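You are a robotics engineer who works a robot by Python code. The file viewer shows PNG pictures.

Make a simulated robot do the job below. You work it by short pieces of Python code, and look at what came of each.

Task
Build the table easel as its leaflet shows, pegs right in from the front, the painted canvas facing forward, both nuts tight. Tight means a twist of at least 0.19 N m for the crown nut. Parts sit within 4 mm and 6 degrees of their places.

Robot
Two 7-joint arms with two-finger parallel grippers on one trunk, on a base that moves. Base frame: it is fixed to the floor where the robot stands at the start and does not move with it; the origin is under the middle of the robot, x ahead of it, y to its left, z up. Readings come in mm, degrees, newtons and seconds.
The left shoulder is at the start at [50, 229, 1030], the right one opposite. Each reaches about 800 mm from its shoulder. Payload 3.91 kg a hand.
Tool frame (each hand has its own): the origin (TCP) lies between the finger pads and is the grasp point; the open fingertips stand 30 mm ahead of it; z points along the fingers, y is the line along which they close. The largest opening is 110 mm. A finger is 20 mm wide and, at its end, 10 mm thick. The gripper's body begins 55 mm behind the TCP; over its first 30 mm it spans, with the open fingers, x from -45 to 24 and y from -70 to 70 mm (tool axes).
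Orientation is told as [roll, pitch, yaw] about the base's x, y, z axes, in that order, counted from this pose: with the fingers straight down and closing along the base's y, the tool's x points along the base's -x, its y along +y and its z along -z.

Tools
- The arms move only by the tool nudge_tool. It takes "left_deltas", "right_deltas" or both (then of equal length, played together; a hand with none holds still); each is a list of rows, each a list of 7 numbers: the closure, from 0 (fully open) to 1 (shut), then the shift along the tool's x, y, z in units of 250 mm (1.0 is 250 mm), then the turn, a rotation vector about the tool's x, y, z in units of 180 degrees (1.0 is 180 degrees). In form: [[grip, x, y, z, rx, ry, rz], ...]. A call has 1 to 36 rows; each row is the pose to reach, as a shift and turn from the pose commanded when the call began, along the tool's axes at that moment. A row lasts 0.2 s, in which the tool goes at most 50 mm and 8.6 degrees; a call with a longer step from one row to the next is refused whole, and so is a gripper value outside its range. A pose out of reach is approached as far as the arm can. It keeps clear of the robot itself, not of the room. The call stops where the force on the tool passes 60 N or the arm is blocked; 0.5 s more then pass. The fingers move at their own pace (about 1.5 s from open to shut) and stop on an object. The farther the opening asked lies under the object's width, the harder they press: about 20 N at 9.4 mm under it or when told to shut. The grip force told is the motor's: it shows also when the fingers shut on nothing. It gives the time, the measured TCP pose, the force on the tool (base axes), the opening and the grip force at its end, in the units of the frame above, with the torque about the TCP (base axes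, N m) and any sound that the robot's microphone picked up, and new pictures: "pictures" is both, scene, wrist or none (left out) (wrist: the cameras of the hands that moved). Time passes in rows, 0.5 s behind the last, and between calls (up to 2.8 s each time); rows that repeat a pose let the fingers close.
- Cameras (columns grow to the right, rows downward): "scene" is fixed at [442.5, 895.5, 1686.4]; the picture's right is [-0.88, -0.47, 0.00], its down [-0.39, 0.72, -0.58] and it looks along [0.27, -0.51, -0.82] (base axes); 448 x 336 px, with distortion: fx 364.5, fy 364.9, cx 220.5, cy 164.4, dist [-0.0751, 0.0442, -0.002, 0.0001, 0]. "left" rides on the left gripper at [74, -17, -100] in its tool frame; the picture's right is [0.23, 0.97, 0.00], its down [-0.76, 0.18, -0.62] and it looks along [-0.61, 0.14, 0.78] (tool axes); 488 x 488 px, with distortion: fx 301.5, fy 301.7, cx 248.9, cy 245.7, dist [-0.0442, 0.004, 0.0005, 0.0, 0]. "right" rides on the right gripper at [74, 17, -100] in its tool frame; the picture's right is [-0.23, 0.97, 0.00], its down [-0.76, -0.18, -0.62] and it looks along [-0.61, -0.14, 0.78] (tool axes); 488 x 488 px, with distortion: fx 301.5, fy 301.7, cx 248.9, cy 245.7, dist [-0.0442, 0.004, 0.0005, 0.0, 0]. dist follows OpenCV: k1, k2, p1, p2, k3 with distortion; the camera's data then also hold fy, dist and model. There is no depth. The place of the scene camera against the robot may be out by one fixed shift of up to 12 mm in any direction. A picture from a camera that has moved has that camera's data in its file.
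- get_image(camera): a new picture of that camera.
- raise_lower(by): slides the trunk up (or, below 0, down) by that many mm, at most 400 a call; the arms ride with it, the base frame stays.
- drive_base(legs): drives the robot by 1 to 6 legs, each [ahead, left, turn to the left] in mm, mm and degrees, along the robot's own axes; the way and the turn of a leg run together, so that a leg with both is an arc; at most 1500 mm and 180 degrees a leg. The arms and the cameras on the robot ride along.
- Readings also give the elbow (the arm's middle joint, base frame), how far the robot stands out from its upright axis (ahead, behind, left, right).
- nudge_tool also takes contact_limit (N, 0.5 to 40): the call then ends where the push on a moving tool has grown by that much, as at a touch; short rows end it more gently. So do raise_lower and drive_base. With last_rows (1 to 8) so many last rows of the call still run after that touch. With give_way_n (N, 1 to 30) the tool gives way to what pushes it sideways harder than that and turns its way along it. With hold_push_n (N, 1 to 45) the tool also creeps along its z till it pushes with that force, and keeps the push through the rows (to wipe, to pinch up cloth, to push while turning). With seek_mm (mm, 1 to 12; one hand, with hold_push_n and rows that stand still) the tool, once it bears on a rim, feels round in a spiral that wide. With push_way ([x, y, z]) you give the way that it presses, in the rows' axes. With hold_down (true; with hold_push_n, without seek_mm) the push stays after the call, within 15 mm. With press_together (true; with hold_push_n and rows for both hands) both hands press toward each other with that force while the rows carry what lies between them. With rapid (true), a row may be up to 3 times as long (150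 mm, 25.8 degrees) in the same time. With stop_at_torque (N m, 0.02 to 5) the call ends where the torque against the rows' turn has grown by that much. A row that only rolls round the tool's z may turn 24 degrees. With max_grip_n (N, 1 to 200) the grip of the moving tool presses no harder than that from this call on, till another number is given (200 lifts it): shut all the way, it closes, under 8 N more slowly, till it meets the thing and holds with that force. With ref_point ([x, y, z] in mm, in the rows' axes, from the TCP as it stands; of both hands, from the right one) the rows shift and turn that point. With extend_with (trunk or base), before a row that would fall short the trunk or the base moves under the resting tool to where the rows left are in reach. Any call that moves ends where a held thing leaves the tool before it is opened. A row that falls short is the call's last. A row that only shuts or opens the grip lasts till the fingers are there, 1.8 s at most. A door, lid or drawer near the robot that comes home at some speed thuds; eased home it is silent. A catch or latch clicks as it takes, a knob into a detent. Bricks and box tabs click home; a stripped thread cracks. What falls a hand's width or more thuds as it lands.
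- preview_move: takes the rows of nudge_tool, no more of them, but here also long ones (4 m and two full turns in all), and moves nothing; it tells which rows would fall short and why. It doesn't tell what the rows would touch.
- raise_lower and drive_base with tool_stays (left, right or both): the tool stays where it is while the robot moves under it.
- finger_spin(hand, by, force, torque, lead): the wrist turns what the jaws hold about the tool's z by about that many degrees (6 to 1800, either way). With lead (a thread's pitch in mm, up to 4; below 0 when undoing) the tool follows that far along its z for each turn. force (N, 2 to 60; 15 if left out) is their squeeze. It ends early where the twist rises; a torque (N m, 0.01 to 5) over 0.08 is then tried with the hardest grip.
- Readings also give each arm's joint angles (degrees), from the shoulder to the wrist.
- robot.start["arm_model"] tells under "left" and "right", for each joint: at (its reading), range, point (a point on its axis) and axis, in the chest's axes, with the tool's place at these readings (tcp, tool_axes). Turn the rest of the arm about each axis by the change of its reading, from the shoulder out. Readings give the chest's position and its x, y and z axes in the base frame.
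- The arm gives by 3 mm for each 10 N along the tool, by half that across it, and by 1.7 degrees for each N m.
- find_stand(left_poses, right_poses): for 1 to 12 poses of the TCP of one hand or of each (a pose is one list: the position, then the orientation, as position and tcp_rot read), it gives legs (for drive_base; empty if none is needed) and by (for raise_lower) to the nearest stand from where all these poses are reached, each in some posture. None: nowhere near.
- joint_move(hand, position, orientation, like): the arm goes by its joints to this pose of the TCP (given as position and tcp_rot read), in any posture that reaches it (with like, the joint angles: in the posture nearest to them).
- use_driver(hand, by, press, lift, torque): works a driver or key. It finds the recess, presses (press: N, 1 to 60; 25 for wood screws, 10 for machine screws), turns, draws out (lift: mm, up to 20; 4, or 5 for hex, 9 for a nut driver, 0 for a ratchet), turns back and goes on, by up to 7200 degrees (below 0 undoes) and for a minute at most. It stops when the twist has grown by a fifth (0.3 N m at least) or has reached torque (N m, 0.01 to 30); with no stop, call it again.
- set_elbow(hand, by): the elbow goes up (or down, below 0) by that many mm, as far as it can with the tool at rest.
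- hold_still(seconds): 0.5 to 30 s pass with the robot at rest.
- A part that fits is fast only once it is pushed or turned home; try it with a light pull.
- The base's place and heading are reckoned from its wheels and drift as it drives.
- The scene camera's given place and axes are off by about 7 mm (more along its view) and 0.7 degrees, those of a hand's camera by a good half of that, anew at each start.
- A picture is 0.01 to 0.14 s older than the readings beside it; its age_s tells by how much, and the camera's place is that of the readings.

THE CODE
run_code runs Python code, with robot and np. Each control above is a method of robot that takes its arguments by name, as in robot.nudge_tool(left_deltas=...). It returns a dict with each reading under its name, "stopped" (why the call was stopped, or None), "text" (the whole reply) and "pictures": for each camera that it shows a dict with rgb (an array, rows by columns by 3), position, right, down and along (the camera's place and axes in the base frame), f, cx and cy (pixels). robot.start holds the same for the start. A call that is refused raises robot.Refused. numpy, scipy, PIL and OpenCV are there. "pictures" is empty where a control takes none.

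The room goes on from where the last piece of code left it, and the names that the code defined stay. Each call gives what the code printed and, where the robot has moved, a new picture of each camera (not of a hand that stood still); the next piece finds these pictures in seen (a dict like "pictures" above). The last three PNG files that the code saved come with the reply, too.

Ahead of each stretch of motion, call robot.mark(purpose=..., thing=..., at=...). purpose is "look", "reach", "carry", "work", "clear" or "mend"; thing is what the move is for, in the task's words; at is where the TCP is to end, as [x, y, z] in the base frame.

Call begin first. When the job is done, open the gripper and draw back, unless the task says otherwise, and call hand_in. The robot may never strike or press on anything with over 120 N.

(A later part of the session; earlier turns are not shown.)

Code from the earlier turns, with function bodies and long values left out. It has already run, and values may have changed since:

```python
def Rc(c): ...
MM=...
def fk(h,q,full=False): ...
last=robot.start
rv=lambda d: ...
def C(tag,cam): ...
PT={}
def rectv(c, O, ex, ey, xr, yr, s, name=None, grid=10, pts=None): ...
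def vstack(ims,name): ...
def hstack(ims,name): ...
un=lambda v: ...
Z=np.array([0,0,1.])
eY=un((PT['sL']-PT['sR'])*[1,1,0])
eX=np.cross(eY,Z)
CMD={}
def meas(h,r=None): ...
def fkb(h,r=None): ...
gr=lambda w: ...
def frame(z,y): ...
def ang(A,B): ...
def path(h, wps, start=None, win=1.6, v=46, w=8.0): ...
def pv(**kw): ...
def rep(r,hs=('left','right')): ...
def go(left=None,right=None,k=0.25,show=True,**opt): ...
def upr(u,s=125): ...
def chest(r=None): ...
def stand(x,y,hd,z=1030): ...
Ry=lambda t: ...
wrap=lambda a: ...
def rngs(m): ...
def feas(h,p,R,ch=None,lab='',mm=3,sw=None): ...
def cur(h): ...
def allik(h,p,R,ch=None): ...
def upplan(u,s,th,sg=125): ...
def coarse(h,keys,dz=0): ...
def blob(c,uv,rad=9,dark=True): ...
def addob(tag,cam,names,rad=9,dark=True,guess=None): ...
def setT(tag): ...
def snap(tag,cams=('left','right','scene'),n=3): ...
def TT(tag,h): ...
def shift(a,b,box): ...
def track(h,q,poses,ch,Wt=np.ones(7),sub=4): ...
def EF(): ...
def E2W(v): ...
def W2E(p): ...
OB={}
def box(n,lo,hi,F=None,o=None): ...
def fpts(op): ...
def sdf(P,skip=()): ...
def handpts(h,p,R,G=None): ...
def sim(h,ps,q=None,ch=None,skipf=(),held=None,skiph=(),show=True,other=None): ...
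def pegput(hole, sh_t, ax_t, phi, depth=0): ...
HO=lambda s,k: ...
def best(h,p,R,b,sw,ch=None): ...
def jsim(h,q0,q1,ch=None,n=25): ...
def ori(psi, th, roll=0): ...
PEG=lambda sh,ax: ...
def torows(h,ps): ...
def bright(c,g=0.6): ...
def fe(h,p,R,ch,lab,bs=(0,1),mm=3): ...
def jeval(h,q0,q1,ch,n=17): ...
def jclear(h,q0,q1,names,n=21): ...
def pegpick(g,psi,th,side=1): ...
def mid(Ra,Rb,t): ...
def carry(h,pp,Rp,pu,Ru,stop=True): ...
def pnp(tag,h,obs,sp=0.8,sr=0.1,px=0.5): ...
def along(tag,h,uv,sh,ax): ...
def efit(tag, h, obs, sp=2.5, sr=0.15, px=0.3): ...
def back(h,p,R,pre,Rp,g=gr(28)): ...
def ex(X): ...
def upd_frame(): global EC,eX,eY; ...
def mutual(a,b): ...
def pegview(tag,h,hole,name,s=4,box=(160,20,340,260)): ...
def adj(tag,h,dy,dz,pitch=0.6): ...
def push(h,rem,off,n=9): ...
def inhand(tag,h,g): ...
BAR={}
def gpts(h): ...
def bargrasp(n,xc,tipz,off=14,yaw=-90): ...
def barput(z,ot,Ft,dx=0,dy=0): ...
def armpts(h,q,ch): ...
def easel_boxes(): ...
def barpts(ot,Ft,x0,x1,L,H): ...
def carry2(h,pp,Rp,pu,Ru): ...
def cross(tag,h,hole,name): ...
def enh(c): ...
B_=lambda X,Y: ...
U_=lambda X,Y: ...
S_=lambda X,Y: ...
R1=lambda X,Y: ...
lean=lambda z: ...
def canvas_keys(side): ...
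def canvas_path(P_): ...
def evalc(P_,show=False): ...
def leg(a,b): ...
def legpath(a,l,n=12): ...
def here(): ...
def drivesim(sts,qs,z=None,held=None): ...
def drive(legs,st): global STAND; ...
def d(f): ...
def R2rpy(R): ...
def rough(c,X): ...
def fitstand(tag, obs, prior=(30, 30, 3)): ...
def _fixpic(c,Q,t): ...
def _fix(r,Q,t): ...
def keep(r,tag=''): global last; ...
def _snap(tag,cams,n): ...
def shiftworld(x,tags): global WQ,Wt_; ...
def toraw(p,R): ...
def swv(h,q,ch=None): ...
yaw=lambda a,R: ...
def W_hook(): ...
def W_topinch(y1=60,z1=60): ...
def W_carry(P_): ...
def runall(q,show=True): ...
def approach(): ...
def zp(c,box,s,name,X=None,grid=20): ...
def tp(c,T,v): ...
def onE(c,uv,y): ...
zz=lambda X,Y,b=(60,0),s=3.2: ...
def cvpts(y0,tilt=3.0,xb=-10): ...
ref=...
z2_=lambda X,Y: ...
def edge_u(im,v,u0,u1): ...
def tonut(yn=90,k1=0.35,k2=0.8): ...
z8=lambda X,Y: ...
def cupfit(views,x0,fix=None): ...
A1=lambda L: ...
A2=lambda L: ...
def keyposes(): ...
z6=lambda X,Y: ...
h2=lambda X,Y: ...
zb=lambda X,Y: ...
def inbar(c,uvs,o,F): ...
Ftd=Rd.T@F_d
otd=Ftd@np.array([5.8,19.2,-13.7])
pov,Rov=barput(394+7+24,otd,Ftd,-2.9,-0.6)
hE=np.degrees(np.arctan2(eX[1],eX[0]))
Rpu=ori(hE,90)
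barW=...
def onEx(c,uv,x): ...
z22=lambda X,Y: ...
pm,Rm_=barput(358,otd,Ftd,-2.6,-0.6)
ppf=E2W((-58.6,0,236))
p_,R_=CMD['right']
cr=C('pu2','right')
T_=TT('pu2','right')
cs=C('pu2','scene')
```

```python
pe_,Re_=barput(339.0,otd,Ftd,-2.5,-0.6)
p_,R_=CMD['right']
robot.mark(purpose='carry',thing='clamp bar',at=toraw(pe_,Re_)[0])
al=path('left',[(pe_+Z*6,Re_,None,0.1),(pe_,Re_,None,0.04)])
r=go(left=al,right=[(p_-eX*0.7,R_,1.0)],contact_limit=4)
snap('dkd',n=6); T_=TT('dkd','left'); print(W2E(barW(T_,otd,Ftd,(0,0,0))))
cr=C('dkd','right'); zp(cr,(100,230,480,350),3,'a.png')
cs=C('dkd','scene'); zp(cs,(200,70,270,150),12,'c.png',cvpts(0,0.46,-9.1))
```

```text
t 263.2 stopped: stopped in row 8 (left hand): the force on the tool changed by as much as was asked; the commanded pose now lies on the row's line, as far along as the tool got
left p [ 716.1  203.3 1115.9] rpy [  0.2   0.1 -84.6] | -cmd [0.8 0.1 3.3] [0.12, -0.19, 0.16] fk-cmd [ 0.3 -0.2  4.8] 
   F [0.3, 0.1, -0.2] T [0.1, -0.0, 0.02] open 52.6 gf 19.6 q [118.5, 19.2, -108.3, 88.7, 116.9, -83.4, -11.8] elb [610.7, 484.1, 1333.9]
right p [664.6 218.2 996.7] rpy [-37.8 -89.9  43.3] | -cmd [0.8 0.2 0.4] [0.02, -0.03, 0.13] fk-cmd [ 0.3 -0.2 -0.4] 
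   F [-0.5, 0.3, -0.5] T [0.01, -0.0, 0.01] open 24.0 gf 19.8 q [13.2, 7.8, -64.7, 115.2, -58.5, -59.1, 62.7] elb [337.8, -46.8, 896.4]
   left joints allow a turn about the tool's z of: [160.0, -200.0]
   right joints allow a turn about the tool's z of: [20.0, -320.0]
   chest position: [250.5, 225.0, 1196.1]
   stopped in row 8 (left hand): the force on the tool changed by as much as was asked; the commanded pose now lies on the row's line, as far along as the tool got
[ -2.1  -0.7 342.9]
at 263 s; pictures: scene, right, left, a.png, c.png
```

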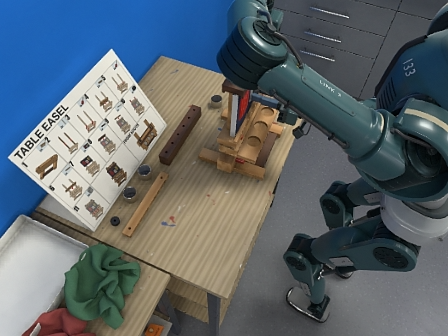

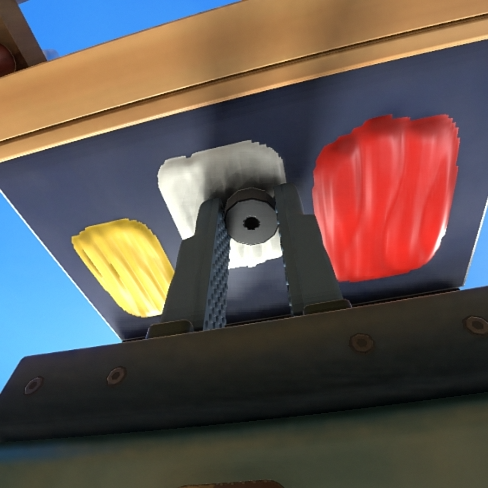

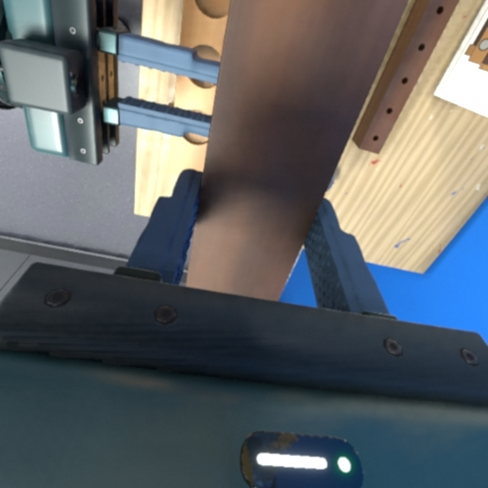

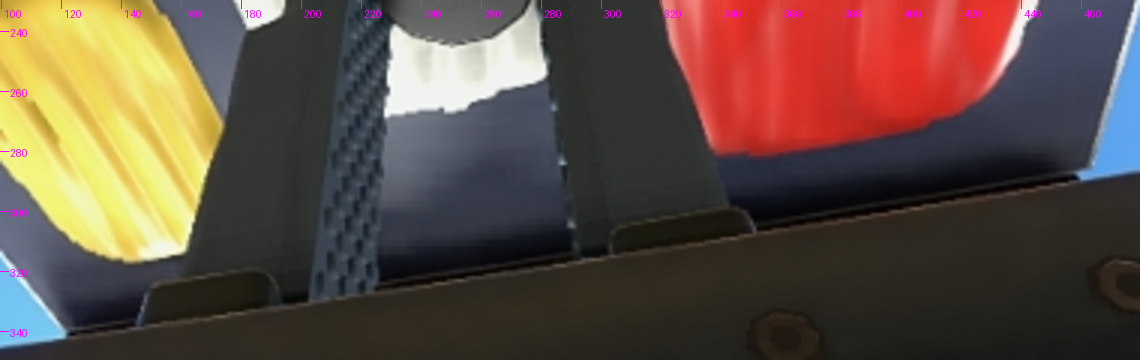

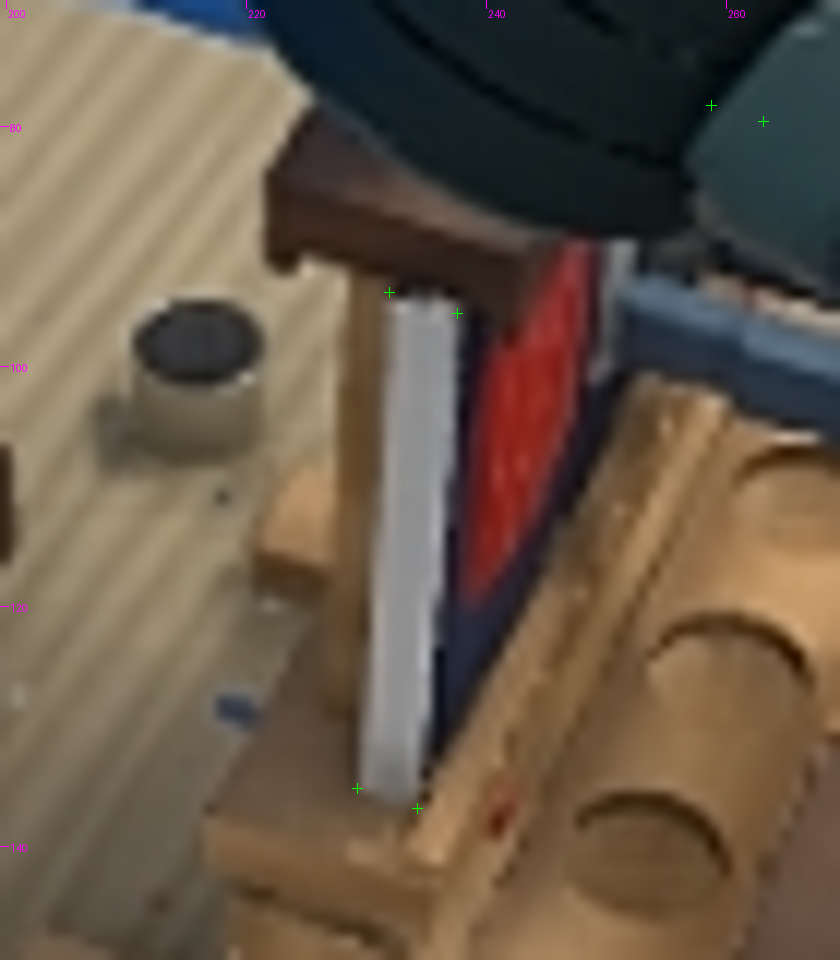

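```python
OB.pop('dark',None); box('darkOn',(-35,-119,318),(19,119,343)); box('canvas',(-30,-121,176),(-9,121,327))
gc=bargrasp('crown',0,1.5,40); pc_,Rc_,otc,Ftc=gc
p_,R_=CMD['left']
aL=path('left',[(p_,R_,gr(66),-1.5),(p_+Z*45,R_,None,0.6),(p_+Z*85+eY*60,R_),(np.array([760,440,1180.]),Rc_,gr(45)),(pc_+np.array([-15,-5,170]),Rc_,gr(36)),(pc_+Z*50,Rc_,gr(36),0.8)])
sL=sim('left',aL[3:],skipf=('darkOn',))
pr,Rr_=CMD['right']
def tostud(yw,mid1=(600,90,1060),mid2=(610,40,1190),k1=0.45,k2=0.9):
    Rn=ori(yw,0)
    return path('right',[(pr-eX*30,Rr_,None,0.5),(np.array(mid1,float),mid(Rr_,Rn,k1)),(np.array(mid2,float),mid(Rr_,Rn,k2)),(E2W((-3,-90,394+32+35)),Rn)]),Rn
for yw in (5,50,95):
    b,Rn=tostud(yw); s=sim('right',b[2:]); print('   ',' '.join(str(x.round().astype(int)) for x,e in s['tr'][::3]))
    fe('right',E2W((-3,-90,394+32+35)),Rn,chest(),'hi'); fe('right',E2W((-3,-90,381+32)),Rn,chest(),'lo')
```

```text
left 16 rows err 0.0 margin 17 (j6 row 5) arm (170.0, 'darkOn', 7, 12) hand (72.6, 'stR', 138, 0) fing (11.9, 'stL', 0, 3) held None qend [85, 41, -118, 57, 105, -62, -64]
right 15 rows err 833.7 margin 2 (j2 row 5) arm (73.8, 'darkOn', 13, 11) hand (113.7, 'stR', 30, 12) fing (33.4, 'stR', 9, 13) held None qend [117, 121, -145, 31, 162, -113, 170]
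    [ 10  11 -65 126 -51 -66  53] [ 14   5 -47 141 -20 -96  26] [  12  -21  -25  142  -23 -113   -9] [  19  -21  -16  132  -24 -113  -14] [ 117  121 -145   31  162 -113  170]
   hi q4=65 b0[(90, 160)][-76, 110, -132] b1[(90, 155)][104, -110, 48]
   lo q4=72 b0[(80, 160)][-86, 111, -129] b1[(80, 160)][94, -111, 51]
right 16 rows err 24.4 margin 2 (j6 row 15) arm (193.0, 'table', 5, 5) hand (109.1, 'darkOn', 0, 2) fing (32.7, 'canvas', 1, 0) held None qend [107, 7, -74, 66, 99, -113, 4]
    [ 11  13 -65 127 -50 -64  52] [ 18  16 -50 142  -9 -86  24] [  46   26  -38  142   42 -111   29] [  77   34  -47  125   84 -113   31] [  99   26  -65   98   99 -113   18] [ 107    7  -74   66   99 -113    4]
   hi q4=65 b0[(140, 160)][-36, 87, 168] b1[(90, 155)][104, -110, 3]
   lo q4=72 b0[(145, 160)][-34, 78, 168] b1[(80, 160)][94, -111, 6]
right 18 rows err 25.3 margin 2 (j6 row 17) arm (202.8, 'darkOn', 6, 5) hand (100.5, 'darkOn', 0, 3) fing (31.9, 'canvas', 1, 0) held None qend [107, 7, -74, 66, 99, -113, -41]
    [ 12  14 -66 126 -50 -62  53] [ 24  28 -57 142  -8 -72  29] [ 27  22 -28 142  35 -96  -6] [  53   28  -29  135   67 -112   -5] [  84   35  -49  117   96 -112  -14] [ 102   18  -68   85   99 -113  -31]
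   hi q4=65 b0[(90, 160)][-76, 110, 138] b1[(90, 155)][104, -110, -42]
   lo q4=72 b0[(80, 160)][-86, 111, 141] b1[(80, 160)][94, -111, -39]
at 263 s; pictures: none, as the robot has not moved
```

```python
box('crownOn',(-14,-107,370),(8,107,382))
def jsim(h,q0,q1,ch=None,n=25,held=None):
    ch=ch or chest(); out=[]
    for t in np.linspace(0,1,n):
        q=q0+(q1-q0)*t; p,R=fk(h,q); p=ch[0]+ch[1]@p; R=ch[1]@R
        out.append((t,p,sdf(handpts(h,p,R))[:2],sdf(handpts(h,p,R,fpts(25)))[:2],sdf(armpts(h,q,ch))[:2]))
    return out
for ret,dy,yw in ((35,0,0),(45,-60,10),(50,-130,15)):
    pq=pr-eX*ret+eY*dy; Rq=ori(hE+yw,90-yw)
    s=sim('right',path('right',[(pr-eX*25,Rr_),(pq,Rq)]),show=False); q0=s['q']
    for yn in (5,50):
      for tgt in ((-3,-90,461),(-60,-110,480)):
        q1=best('right',E2W(tgt),ori(yn,0),1,115,chest()); o=jsim('right',q0,q1)
        print((ret,dy,yw),yn,tgt,q0.round(),q1.round(),'hand',min(x[2] for x in o),'fing',min(x[3] for x in o),'arm',min(x[4] for x in o)); 
print([W2E(x[1]).round().tolist() for x in o[::3]])
```

```text
(35, 0, 0) 5 (-3, -90, 461) [  9.  10. -67. 120. -63. -61.  63.] [ 123.    8. -103.   66.  123.  -97.   42.] hand (-49.3, 'darkOn') fing (-10.4, 'canvas') arm (-0.6, 'crownOn')
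(35, 0, 0) 5 (-60, -110, 480) [  9.  10. -67. 120. -63. -61.  63.] [ 129.   17. -102.   81.  127.  -96.   48.] hand (-40.6, 'darkOn') fing (-10.4, 'canvas') arm (33.7, 'darkOn')
(35, 0, 0) 50 (-3, -90, 461) [  9.  10. -67. 120. -63. -61.  63.] [ 123.    8. -103.   66.  123.  -97.   -3.] hand (-49.3, 'darkOn') fing (-10.3, 'canvas') arm (-0.6, 'crownOn')
(35, 0, 0) 50 (-60, -110, 480) [  9.  10. -67. 120. -63. -61.  63.] [ 129.   17. -102.   81.  127.  -96.    3.] hand (-40.6, 'darkOn') fing (-10.5, 'canvas') arm (33.7, 'darkOn')
(45, -60, 10) 5 (-3, -90, 461) [ 13.  27. -61. 134. -33. -59.  53.] [ 123.    8. -103.   66.  123.  -97.   42.] hand (-47.6, 'darkOn') fing (-12.3, 'darkOn') arm (15.1, 'crownOn')
(45, -60, 10) 5 (-60, -110, 480) [ 13.  27. -61. 134. -33. -59.  53.] [ 129.   17. -102.   81.  127.  -96.   48.] hand (-17.2, 'darkOn') fing (-11.7, 'darkOn') arm (54.7, 'darkOn')
(45, -60, 10) 50 (-3, -90, 461) [ 13.  27. -61. 134. -33. -59.  53.] [ 123.    8. -103.   66.  123.  -97.   -3.] hand (-47.6, 'darkOn') fing (-11.2, 'darkOn') arm (15.1, 'crownOn')
(45, -60, 10) 50 (-60, -110, 480) [ 13.  27. -61. 134. -33. -59.  53.] [ 129.   17. -102.   81.  127.  -96.    3.] hand (-17.2, 'darkOn') fing (-11.9, 'darkOn') arm (54.7, 'darkOn')
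(50, -130, 15) 5 (-3, -90, 461) [ 17.  46. -54. 140. -14. -51.  55.] [ 123.    8. -103.   66.  123.  -97.   42.] hand (-41.6, 'darkOn') fing (-10.2, 'canvas') arm (31.5, 'crownOn')
(50, -130, 15) 5 (-60, -110, 480) [ 17.  46. -54. 140. -14. -51.  55.] [ 129.   17. -102.   81.  127.  -96.   48.] hand (-11.2, 'darkOn') fing (-11.3, 'darkOn') arm (74.8, 'darkOn')
(50, -130, 15) 50 (-3, -90, 461) [ 17.  46. -54. 140. -14. -51.  55.] [ 123.    8. -103.   66.  123.  -97.   -3.] hand (-41.6, 'darkOn') fing (-9.5, 'ledgeOn') arm (31.5, 'crownOn')
(50, -130, 15) 50 (-60, -110, 480) [ 17.  46. -54. 140. -14. -51.  55.] [ 129.   17. -102.   81.  127.  -96.    3.] hand (-12.2, 'darkOn') fing (-11.6, 'darkOn') arm (74.8, 'darkOn')
[[-108.0, -130.0, 236.0], [-72.0, -119.0, 216.0], [-44.0, -109.0, 208.0], [-24.0, -104.0, 214.0], [-12.0, -106.0, 236.0], [-9.0, -112.0, 274.0], [-15.0, -118.0, 330.0], [-32.0, -119.0, 400.0], [-60.0, -110.0, 480.0]]
at 263 s; pictures: none, as the robot has not moved
```

```python
import time
q_now=np.array(last['right_joint angles']); ch=chest(); lo,hi=MM['right']['rng'].T
def mk(x):
    R1=ori(x[3],x[4]); R2=ori(x[8],x[9]); Rn=ori(x[10],0)
    return [(pr-eX*32,Rr_,None,0.5),(np.array(x[0:3]),R1),(np.array(x[5:8]),R2),(E2W((-3,-90,461)),Rn)]
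def ev(x,show=False):
    b=path('right',mk(x)); tr=track('right',q_now,b[::2]+[b[-1]],ch)
    err=max(e for q,e in tr); mg=min(np.minimum(q-lo,hi-q).min() for q,e in tr)
    cl_=min(min(sdf(handpts('right',p[0],p[1]))[0],sdf(handpts('right',p[0],p[1],fpts(25)))[0]) for p in b[3:])
    q2=min(q[1] for q,e in tr); q6e=tr[-1][0][5]
    sc=min(mg,8)*3+min(cl_,30)*0.7-err+min(q2,5)+min(q6e+100,0)*0.7-len(b)*0.4
    if show: print(len(b),round(err,1),round(mg),cl_,' '.join(str(q.round().astype(int)) for q,e in tr))
    return sc
rng=np.random.default_rng(0); x=np.array([620,60,1030,10,60,640,0,1170,40,20,50.]); sg=np.array([25,35,30,15,12,25,35,25,15,10,15.]); bs=ev(x); t0=time.time(); n=0
while time.time()-t0<45:
    y=x+sg*rng.normal(size=11)*(rng.random(11)<0.5); y[9]=max(y[9],0); sc=ev(y); n+=1
    if sc>bs: x,bs=y,sc
print(n,bs,x.round()); ev(x,True); xr=x
```

```text
335 42.39999677854585 [ 622.   67.  961.   47.   71.  716.   -6. 1180.   61.   19.   81.]
19 0.0 11 32.2 [ 12   8 -65 116 -59 -60  63] [ 11  17 -65 125 -52 -57  60] [ 18  38 -62 133 -27 -45  58] [ 31  58 -67 132  -4 -23  55] [ 75  66 -98 130  44 -16  29] [ 106   61 -110  123   94  -34   -3] [ 115   52 -104  108  112  -59  -15] [ 120   38 -103   89  120  -80  -23] [ 122   20 -102   77  122  -91  -28] [ 123    8 -101   66  122  -98  -33] [ 123    8 -101   66  122  -98  -33]
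at 263 s; pictures: none, as the robot has not moved
```

```python
Wr=mk(xr)[:3]; Wr[0]=(pr-eX*32,Rr_,None,0.35)
hold=[(pr,Rr_,1.0)]*2
b=hold+path('right',Wr)
aL=path('left',[(p_,R_,gr(66),-2),(p_+Z*50,R_,None,0.6),(p_+Z*92+eY*50,R_),(np.array([760,440,1190.]),Rc_,gr(45)),(pc_+np.array([-15,-5,170]),Rc_,gr(36)),(pc_+Z*50,Rc_,gr(36),0.8)])
OB.pop('crownOn'); sL=sim('left',aL[4:],skipf=('darkOn',)); sR=sim('right',b[4:]); print(mutual(aL,b),len(aL),len(b))
r=pv(left=aL,right=b)
if 'every row' in r['text']:
    robot.mark(purpose='reach',thing='crown bar',at=toraw(pc_,Rc_)[0])
    r=go(left=aL,right=b); snap('crh',n=4); cl=C('crh','left'); cr=C('crh','right')
    o_c,F_c=BAR['crown']
    zp(cl,(120,0,400,330),3.4,'a.png',[PT['cr1']]+[o_c+F_c@np.array([x_,y_,0]) for x_ in (-11,11) for y_ in (-106,-60,0,30)])
    zp(cr,(100,0,488,330),2.8,'b.png',[E2W((-2.9,s_*90-0.6,394)) for s_ in (-1,1)])
    cs=C('crh','scene'); zp(cs,(200,0,300,150),7,'c.png',ref)
```

```text
left 16 rows err 0.0 margin 16 (j6 row 5) arm (170.0, 'darkOn', 7, 12) hand (74.0, 'leaf', 132, 15) fing (17.6, 'cupBC', 28, 15) held None qend [85, 41, -118, 57, 105, -62, -64]
right 14 rows err 0.0 margin 11 (j4 row 3) arm (202.3, 'trayShelf', 6, 0) hand (91.8, 'darkOn', 138, 8) fing (28.3, 'canvas', 1, 0) held None qend [125, 40, -111, 90, 124, -76, -25]
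81.0 20 18
20 rows: every row is in reach
t 268.1 stopped: None
left p [860.9 506.4 838.4] rpy [  0.2  -0.2 -86.2] | -cmd [ 0.6 -1.4 -3. ] [-0.19, -0.21, -0.25] fk-cmd [ 1.9 -2.5 -2.1] 
   F [-0.6, 0.2, 0.4] T [0.0, 0.0, 0.01] open 36.5 gf 0.1 q [84.0, 41.2, -115.5, 56.7, 103.2, -63.0, -63.5] elb [602.3, 591.9, 1160.9]
right p [ 715.4   -5.3 1180.6] rpy [ -0.1 -19.2  60.7] | -cmd [-1.   0.5  0.8] [0.0, -0.11, -0.29] fk-cmd [ 0.7 -0.2  0.1] 
   F [-0.8, 0.3, -0.4] T [0.0, 0.01, 0.0] open 24.0 gf 20.0 q [113.1, 41.9, -93.0, 90.4, 113.9, -84.2, -19.7] elb [453.5, -235.2, 1290.6]
   left joints allow a turn about the tool's z of: [110.0, -240.0]
   right joints allow a turn about the tool's z of: [210.0, -150.0]
   chest position: [252.3, 224.4, 1195.3]
at 268 s; pictures: scene, right, left, a.png, b.png, c.png
```

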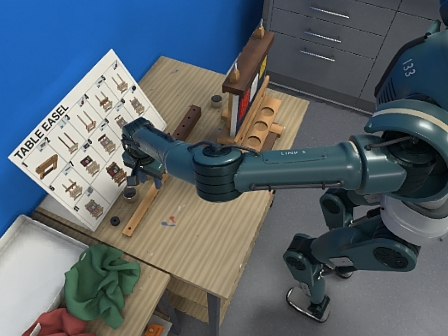

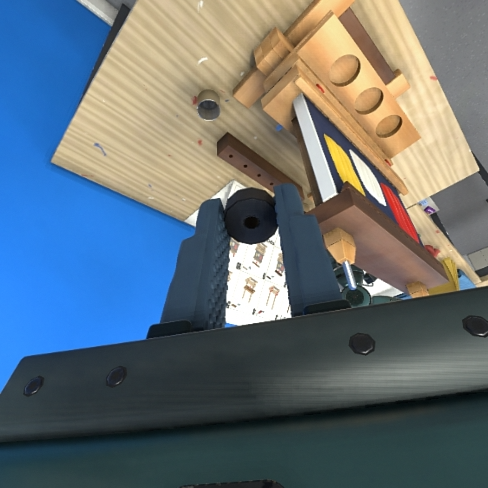

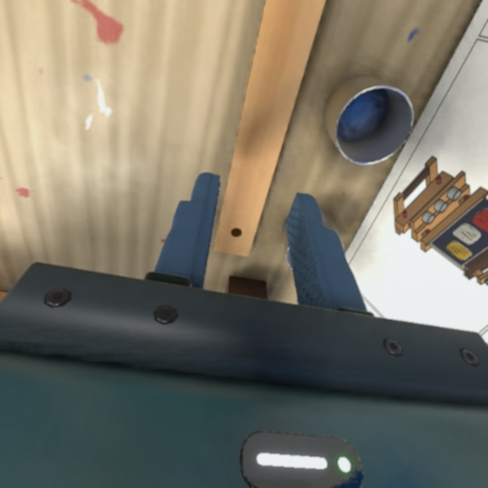

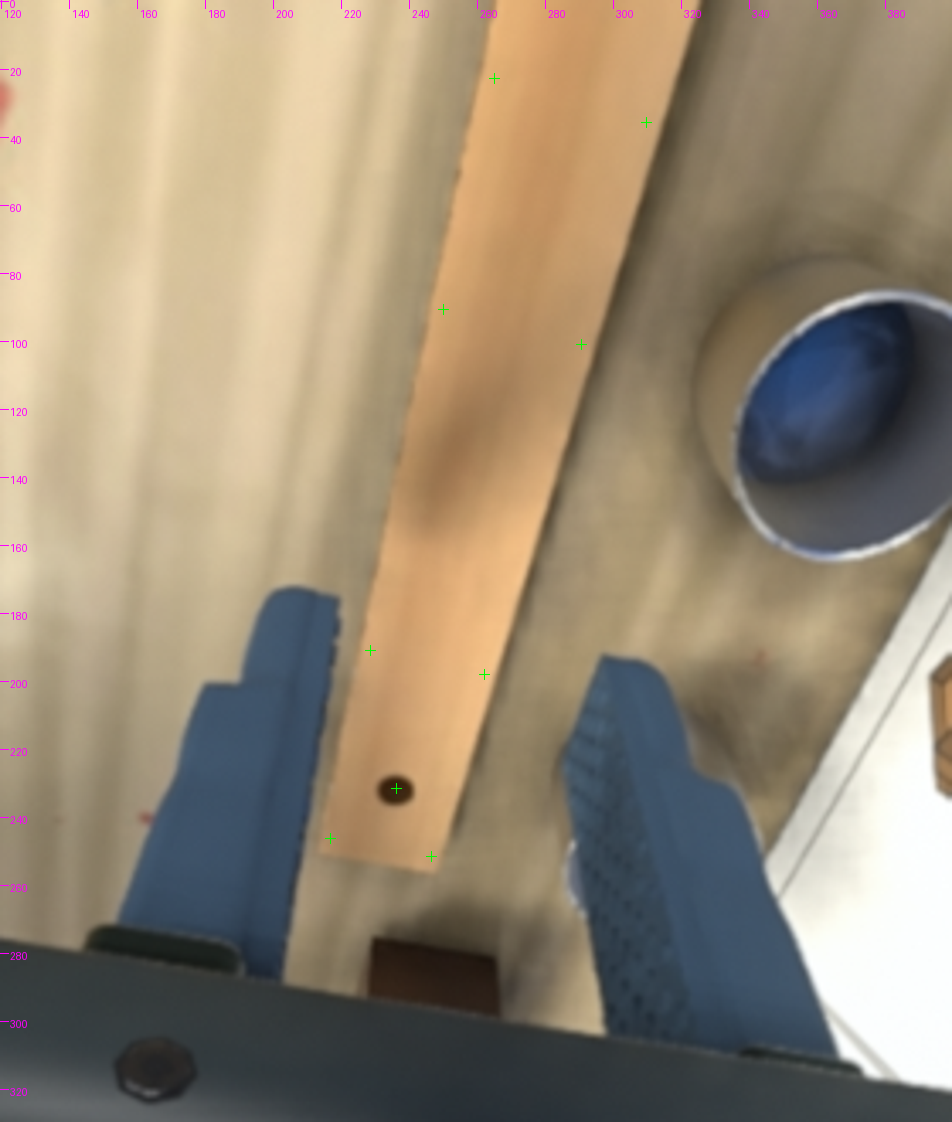

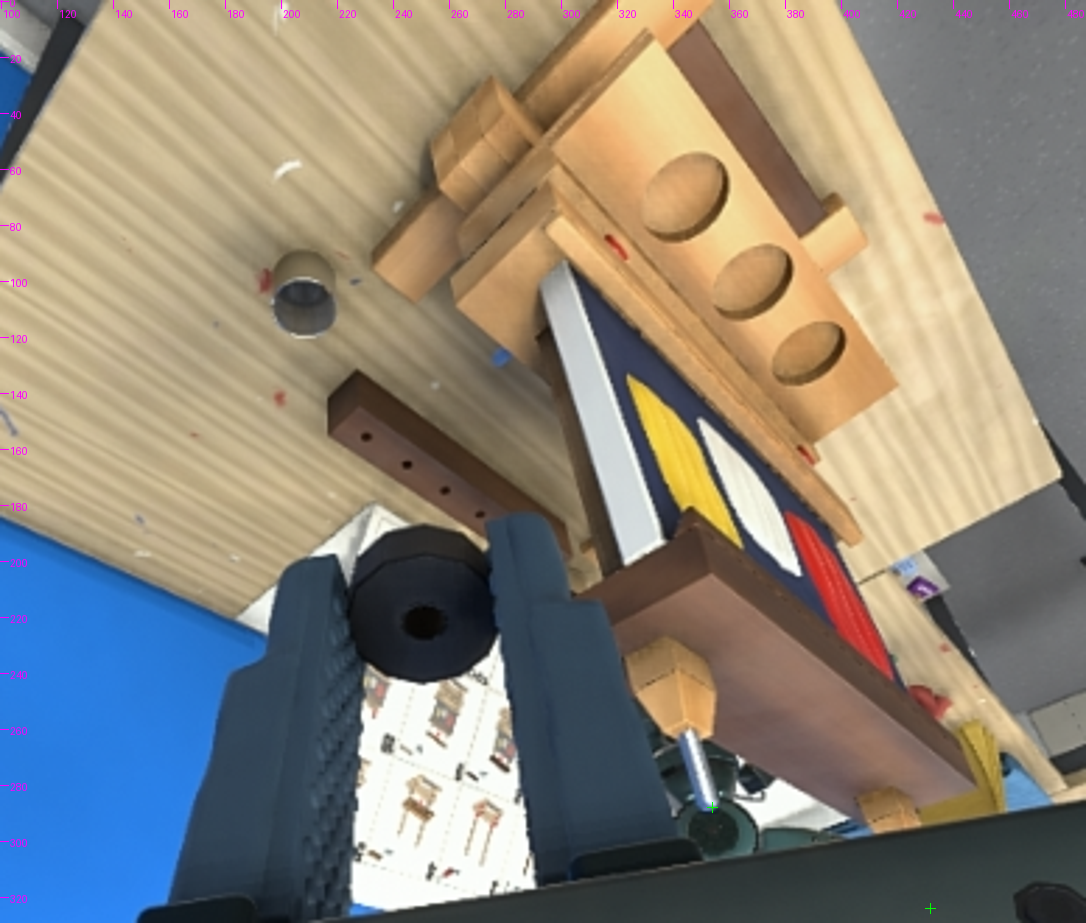

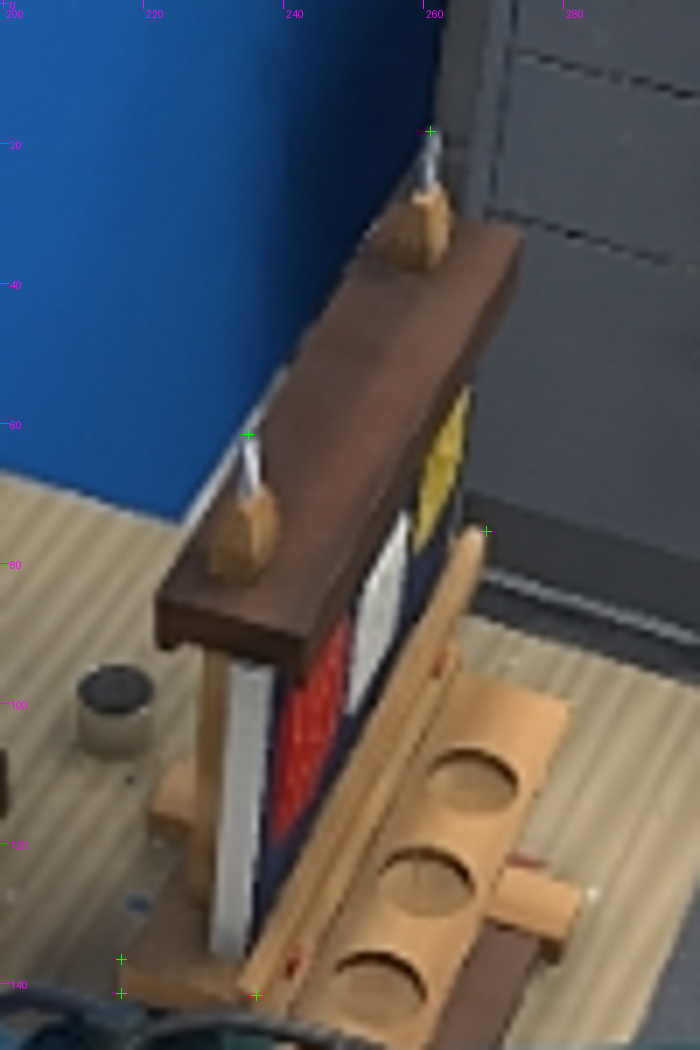

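```python
T_=TT('crh','left'); print(T_[0],CMD['left'][0])
print(inbar(cl,[zb(*t_) for t_ in ((496,0),(410,400),(320,853),(437,873),(575,420),(703,0),(396,790),(377,790),(415,791))],o_c,F_c).round(1))
r=go(left=path('left',[(pc_+Z*14,Rc_,gr(36),0.4),(pc_+Z*0.8,Rc_,gr(36),0.15)]),contact_limit=5)
r=go(left=[(CMD['left'][0],CMD['left'][1],1.0)]); snap('crg',n=4); cl=C('crg','left'); T_=TT('crg','left')
zp(cl,(120,0,400,330),3.4,'a.png',[PT['cr1']]+[o_c+F_c@np.array([x_,y_,0]) for x_ in (-13,13) for y_ in (-60,-30,0,30)])
```

```text
[861.  506.3 839.3] [860.6 507.4 840.8]
[[ -13.    38.5    0. ]
 [ -13.2  -14.3    0. ]
 [ -12.6 -110.5    0. ]
 [  13.3 -110.4    0. ]
 [  13.5  -11.2    0. ]
 [  13.5   44.9    0. ]
 [   0.1  -90.4    0. ]
 [  -3.8  -91.2    0. ]
 [   3.9  -89.7    0. ]]
t 270.5 stopped: None
left p [860.3 506.2 790.7] rpy [  0.2  -0.2 -86.2] | -cmd [-0.  -1.6 -1.5] [-0.19, -0.21, -0.25] fk-cmd [ 0.4 -1.7 -1.4] 
   F [-0.7, 0.8, 1.1] T [0.04, -0.01, 0.02] open 36.5 gf 0.1 q [77.3, 37.1, -115.1, 48.7, 105.0, -58.8, -67.2] elb [607.6, 573.2, 1132.6]
   left joints allow a turn about the tool's z of: [100.0, -240.0]
   chest position: [251.4, 224.7, 1196.5]
t 271.3 stopped: None
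left p [860.7 507.8 790.9] rpy [  0.2  -0.2 -86.2] | -cmd [ 0.3  0.4 -0.9] [-0.15, -0.18, -0.19] fk-cmd [ 0.4 -1.  -0.7] 
   F [-0.3, 0.3, 0.1] T [0.02, 0.02, 0.01] open 25.0 gf 19.8 q [77.4, 37.2, -115.2, 48.9, 104.9, -58.7, -67.1] elb [608.0, 574.4, 1132.8]
   left joints allow a turn about the tool's z of: [100.0, -240.0]
   chest position: [251.3, 224.7, 1196.5]
at 271 s; pictures: scene, left, a.png
```

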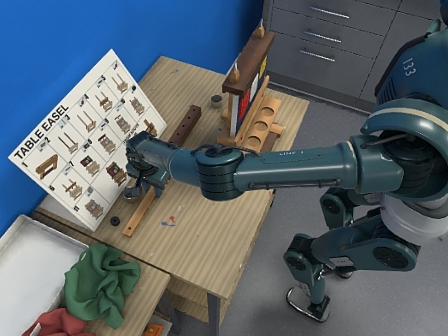

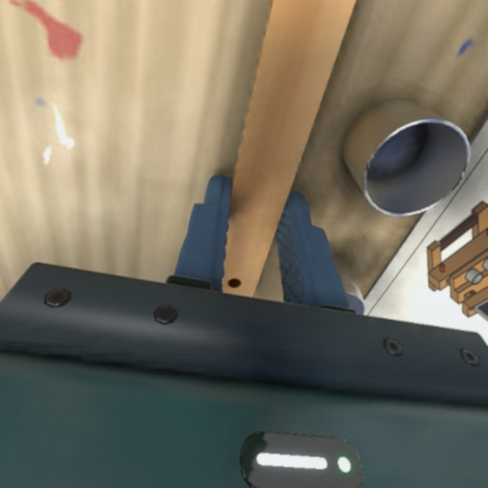

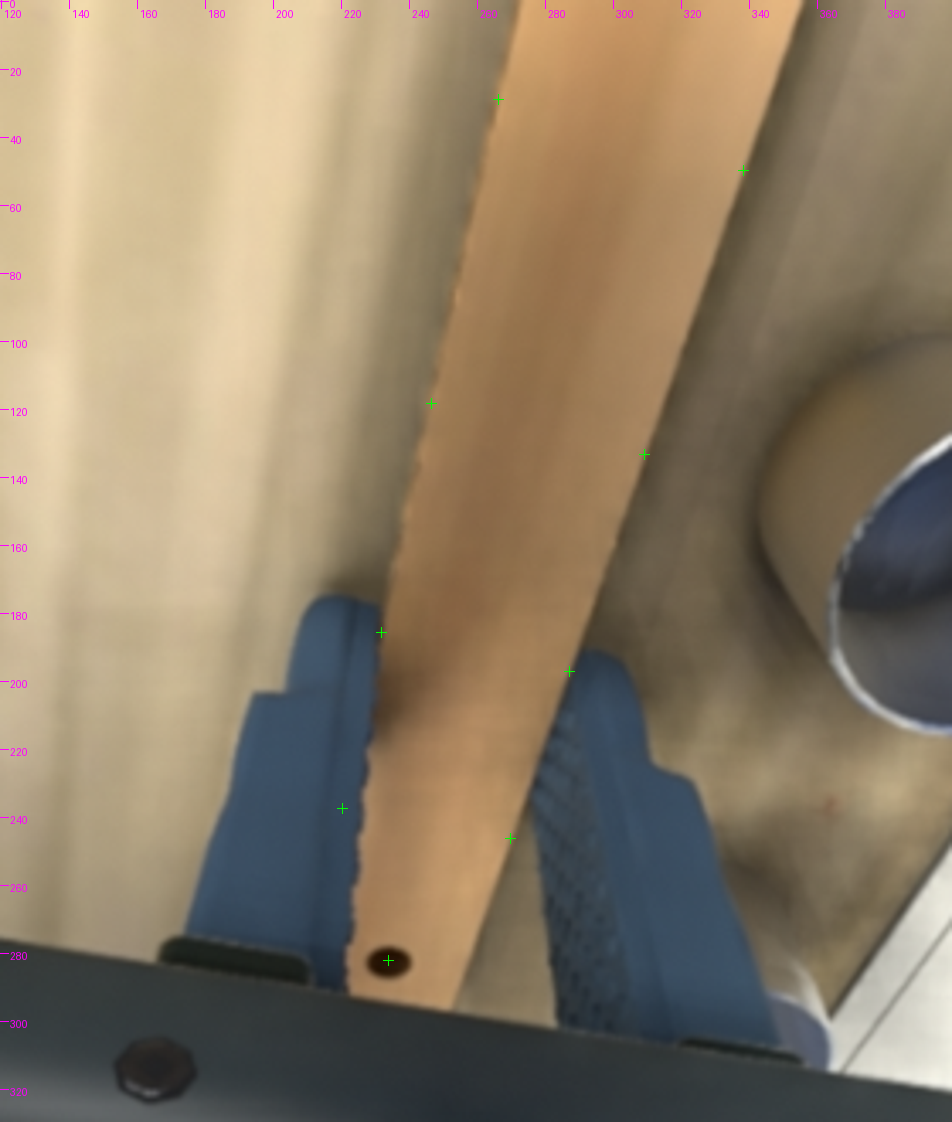

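```python
Lf=inbar(cl,[zb(*t_) for t_ in ((520,0),(462,255),(402,530))],o_c,F_c); Rr=inbar(cl,[zb(*t_) for t_ in ((803,0),(705,285),(600,590),(452,1008))],o_c,F_c); Hh=inbar(cl,[blob(cl,zb(389,963),rad=8)],o_c,F_c)
print(Lf.round(1),Rr.round(1),Hh.round(2))
hole_t=T_[1].T@(o_c+F_c@Hh[0]-T_[0])
sl_=np.polyfit(Rr[:,1],Rr[:,0],1)[0]; print('yaw',np.degrees(sl_))
Ftc=T_[1].T@F_c@rv([0,0,-np.degrees(sl_)]); otc=hole_t+Ftc@np.array([0,90,0]); print(hole_t,otc)
hc=barpts(otc,Ftc,-13,13,110,-11)
p_,R_=CMD['left']
pov,Rov=barput(394+9+11,otc,Ftc,-2.4,-0.6)
a3=path('left',[(p_+Z*30,Rc_,1,0.5),(np.array([790,510,1000.]),Rc_),(np.array([735,490,pov[2]-10]),Rc_),(np.array([722,440,pov[2]+14]),Rov),(pov+Z*12+eY*30,Rov),(pov,Rov,None,0.25)])
s3=sim('left',a3,held=hc,skiph=('crown','table'),skipf=('crown','table')); print(mutual(a3,[CMD['right']]))
r=pv(left=a3)
if 'every row' in r['text']:
    robot.mark(purpose='carry',thing='crown bar',at=toraw(*barput(381,otc,Ftc,-2.4,-0.6))[0])
    r=go(left=a3); snap('cro',n=6); cl=C('cro','left'); T_=TT('cro','left'); cr=C('cro','right')
    print(W2E(barW(T_,otc,Ftc,(0,-90,0))),W2E(barW(T_,otc,Ftc,(0,90,0))))
    zp(cl,(180,180,320,310),7,'a.png',[barW(T_,otc,Ftc,(0,-90,0)),E2W((-2.4,-90.6,394)),E2W((-2.4,-90.6,370))])
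    zp(cr,(300,200,460,320),6,'b.png',[E2W((-2.4,s_*90-0.6,394)) for s_ in (-1,1)]+[barW(T_,otc,Ftc,(x_,-110,-11)) for x_ in (-13,13)])
    cs=C('cro','scene'); zp(cs,(200,0,300,110),8,'c.png',ref[:2]+[barW(T_,otc,Ftc,(0,y_,0)) for y_ in (-90,90)])
```

```text
[[-13.1  38.2   0. ]
 [-13.2  15.7   0. ]
 [-13.2 -15.6   0. ]] [[ 13.   44.6   0. ]
 [ 13.1  19.    0. ]
 [ 13.3 -17.7   0. ]
 [ 13.2 -99.3   0. ]] [[  0.  -90.7   0. ]]
yaw -0.08127189447091737
[-49.9   0.1  20.3] [40.1 -0.3 20.1]
left 21 rows err 0.0 margin 12 (j6 row 11) arm (162.2, 'darkOn', 6, 4) hand (53.3, 'leaf', 132, 0) fing (12.3, 'cupBC', 31, 0) held (8.0, 'stR', 161, 20) qend [122, 14, -103, 77, 121, -93, -16]
110.0
21 rows: every row is in reach
t 275.9 stopped: None
left p [ 723.   182.9 1194. ] rpy [ -0.   -0.2 -85.3] | -cmd [-0.3 -0.1 -0.1] [-0.11, 0.14, -0.29] fk-cmd [ 0.9 -1.4  0.2] 
   F [0.6, 0.7, -0.8] T [-0.03, -0.02, 0.01] open 25.0 gf 19.6 q [122.8, 13.9, -103.6, 76.3, 121.9, -92.9, -16.5] elb [598.0, 455.9, 1359.0]
   left joints allow a turn about the tool's z of: [160.0, -210.0]
   chest position: [251.3, 224.0, 1195.6]
[ -2.6 -91.  414.2] [ -2.1  89.  413.8]
at 276 s; pictures: scene, left, a.png, b.png, c.png
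```

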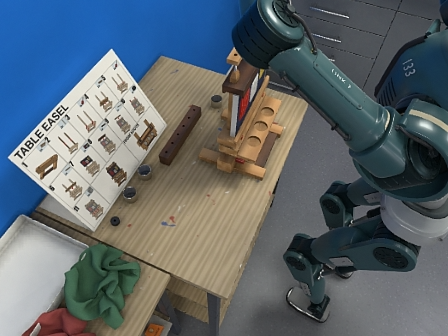

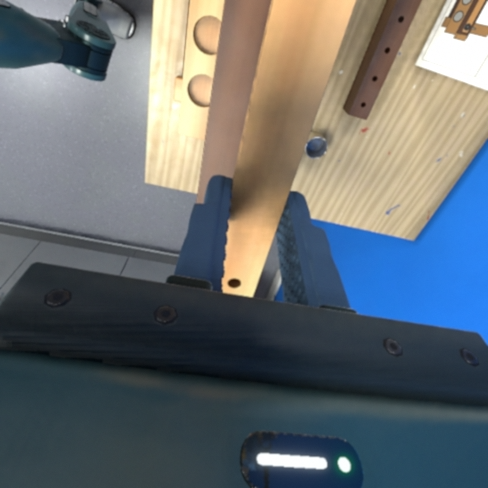

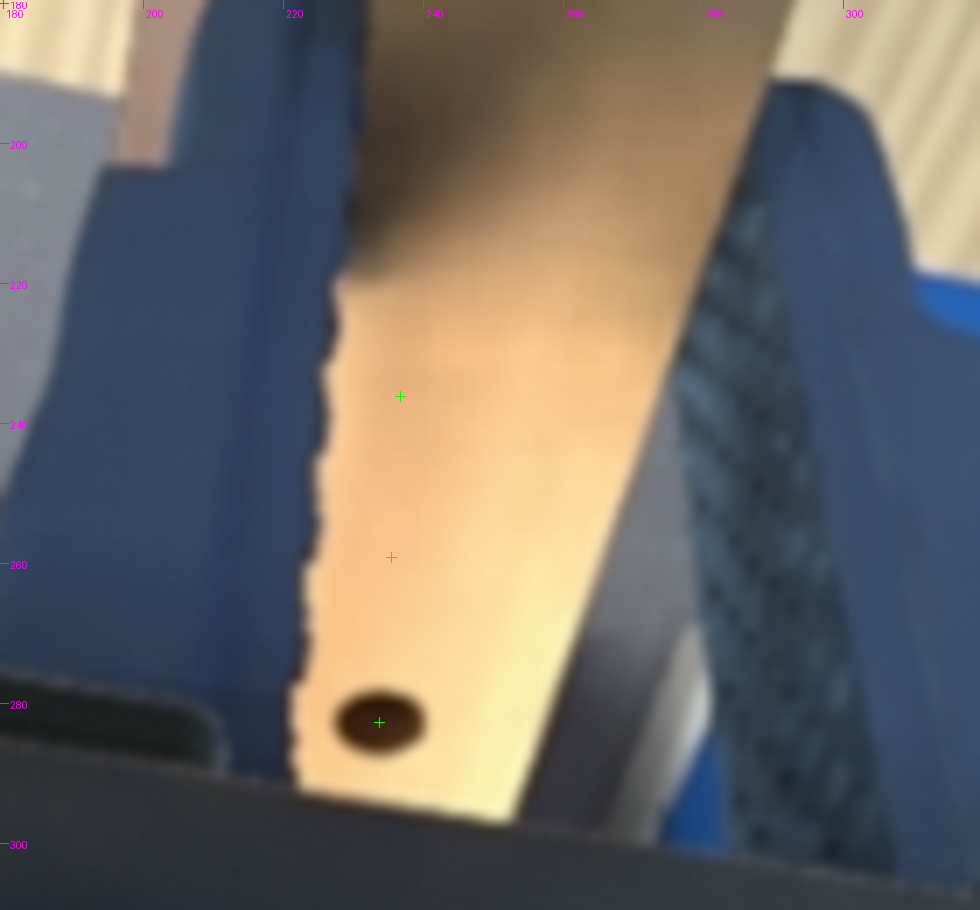

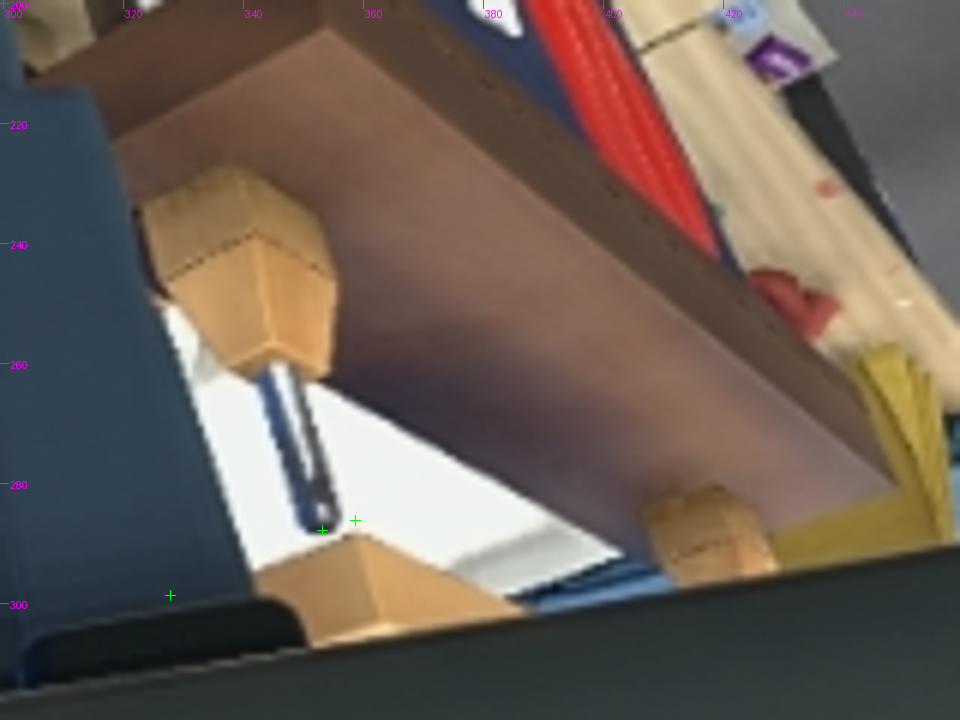

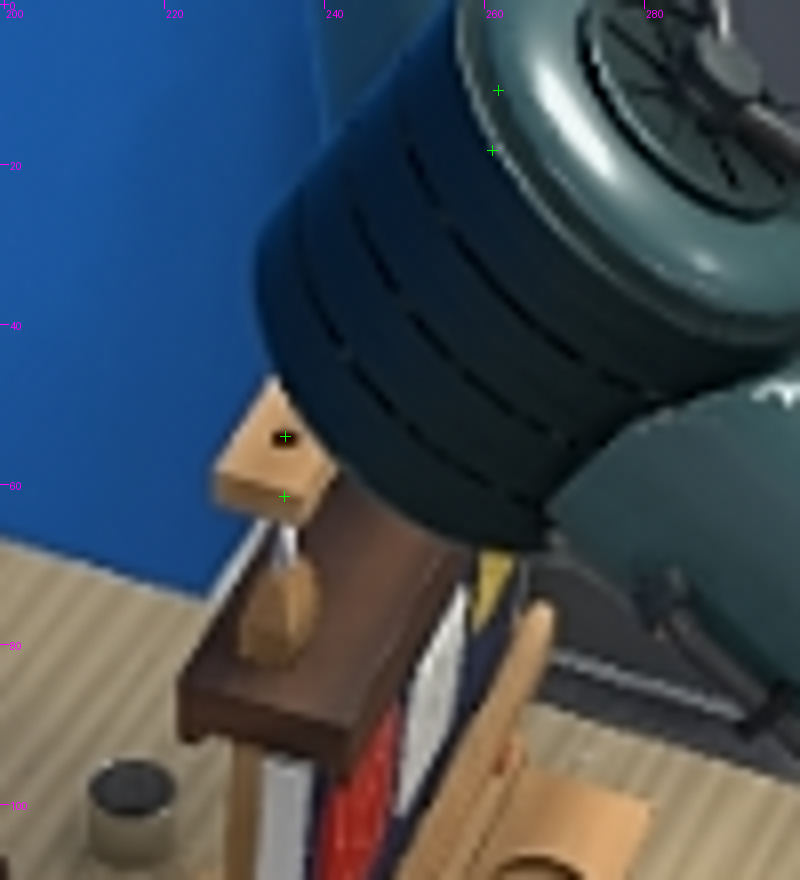

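```python
Q_=rv([0,0,0.25]); pe_,Re_=barput(379.5,otc,Ftc,-2.6,-0.5); cE=E2W((-2.4,-90,380)); pe_=cE+Q_@(pe_-cE); Re_=Q_@Re_
r=go(left=path('left',[(pe_+Z*27,Re_,None,0.08),(pe_+Z*19,Re_,None,0.05),(pe_+Z*4,Re_,None,0.1),(pe_,Re_,None,0.04)]),contact_limit=3.5)
snap('crd',n=6); cl=C('crd','left'); T_=TT('crd','left'); cr=C('crd','right')
print(W2E(barW(T_,otc,Ftc,(0,-90,0))),W2E(barW(T_,otc,Ftc,(0,90,0))))
zp(cl,(180,180,320,310),5,'a.png')
zp(cr,(300,200,460,320),6,'b.png')
cs=C('crd','scene'); zp(cs,(200,30,300,110),8,'c.png')
```

```text
t 278.7 stopped: None
left p [ 723.1  183.1 1161.4] rpy [  0.2  -0.1 -84.8] | -cmd [0.2 0.1 1.8] [0.01, -0.05, -0.04] fk-cmd [ 1.1 -0.3  1.9] 
   F [-0.0, -0.2, 1.0] T [0.06, 0.01, -0.03] open 25.0 gf 19.9 q [121.0, 14.8, -105.9, 80.1, 120.5, -88.7, -14.8] elb [605.8, 460.8, 1345.5]
   left joints allow a turn about the tool's z of: [160.0, -210.0]
   chest position: [251.2, 224.0, 1195.5]
[ -2.4 -90.7 380.6] [ -3.   89.3 380.6]
at 279 s; pictures: scene, left, a.png, b.png, c.png
```

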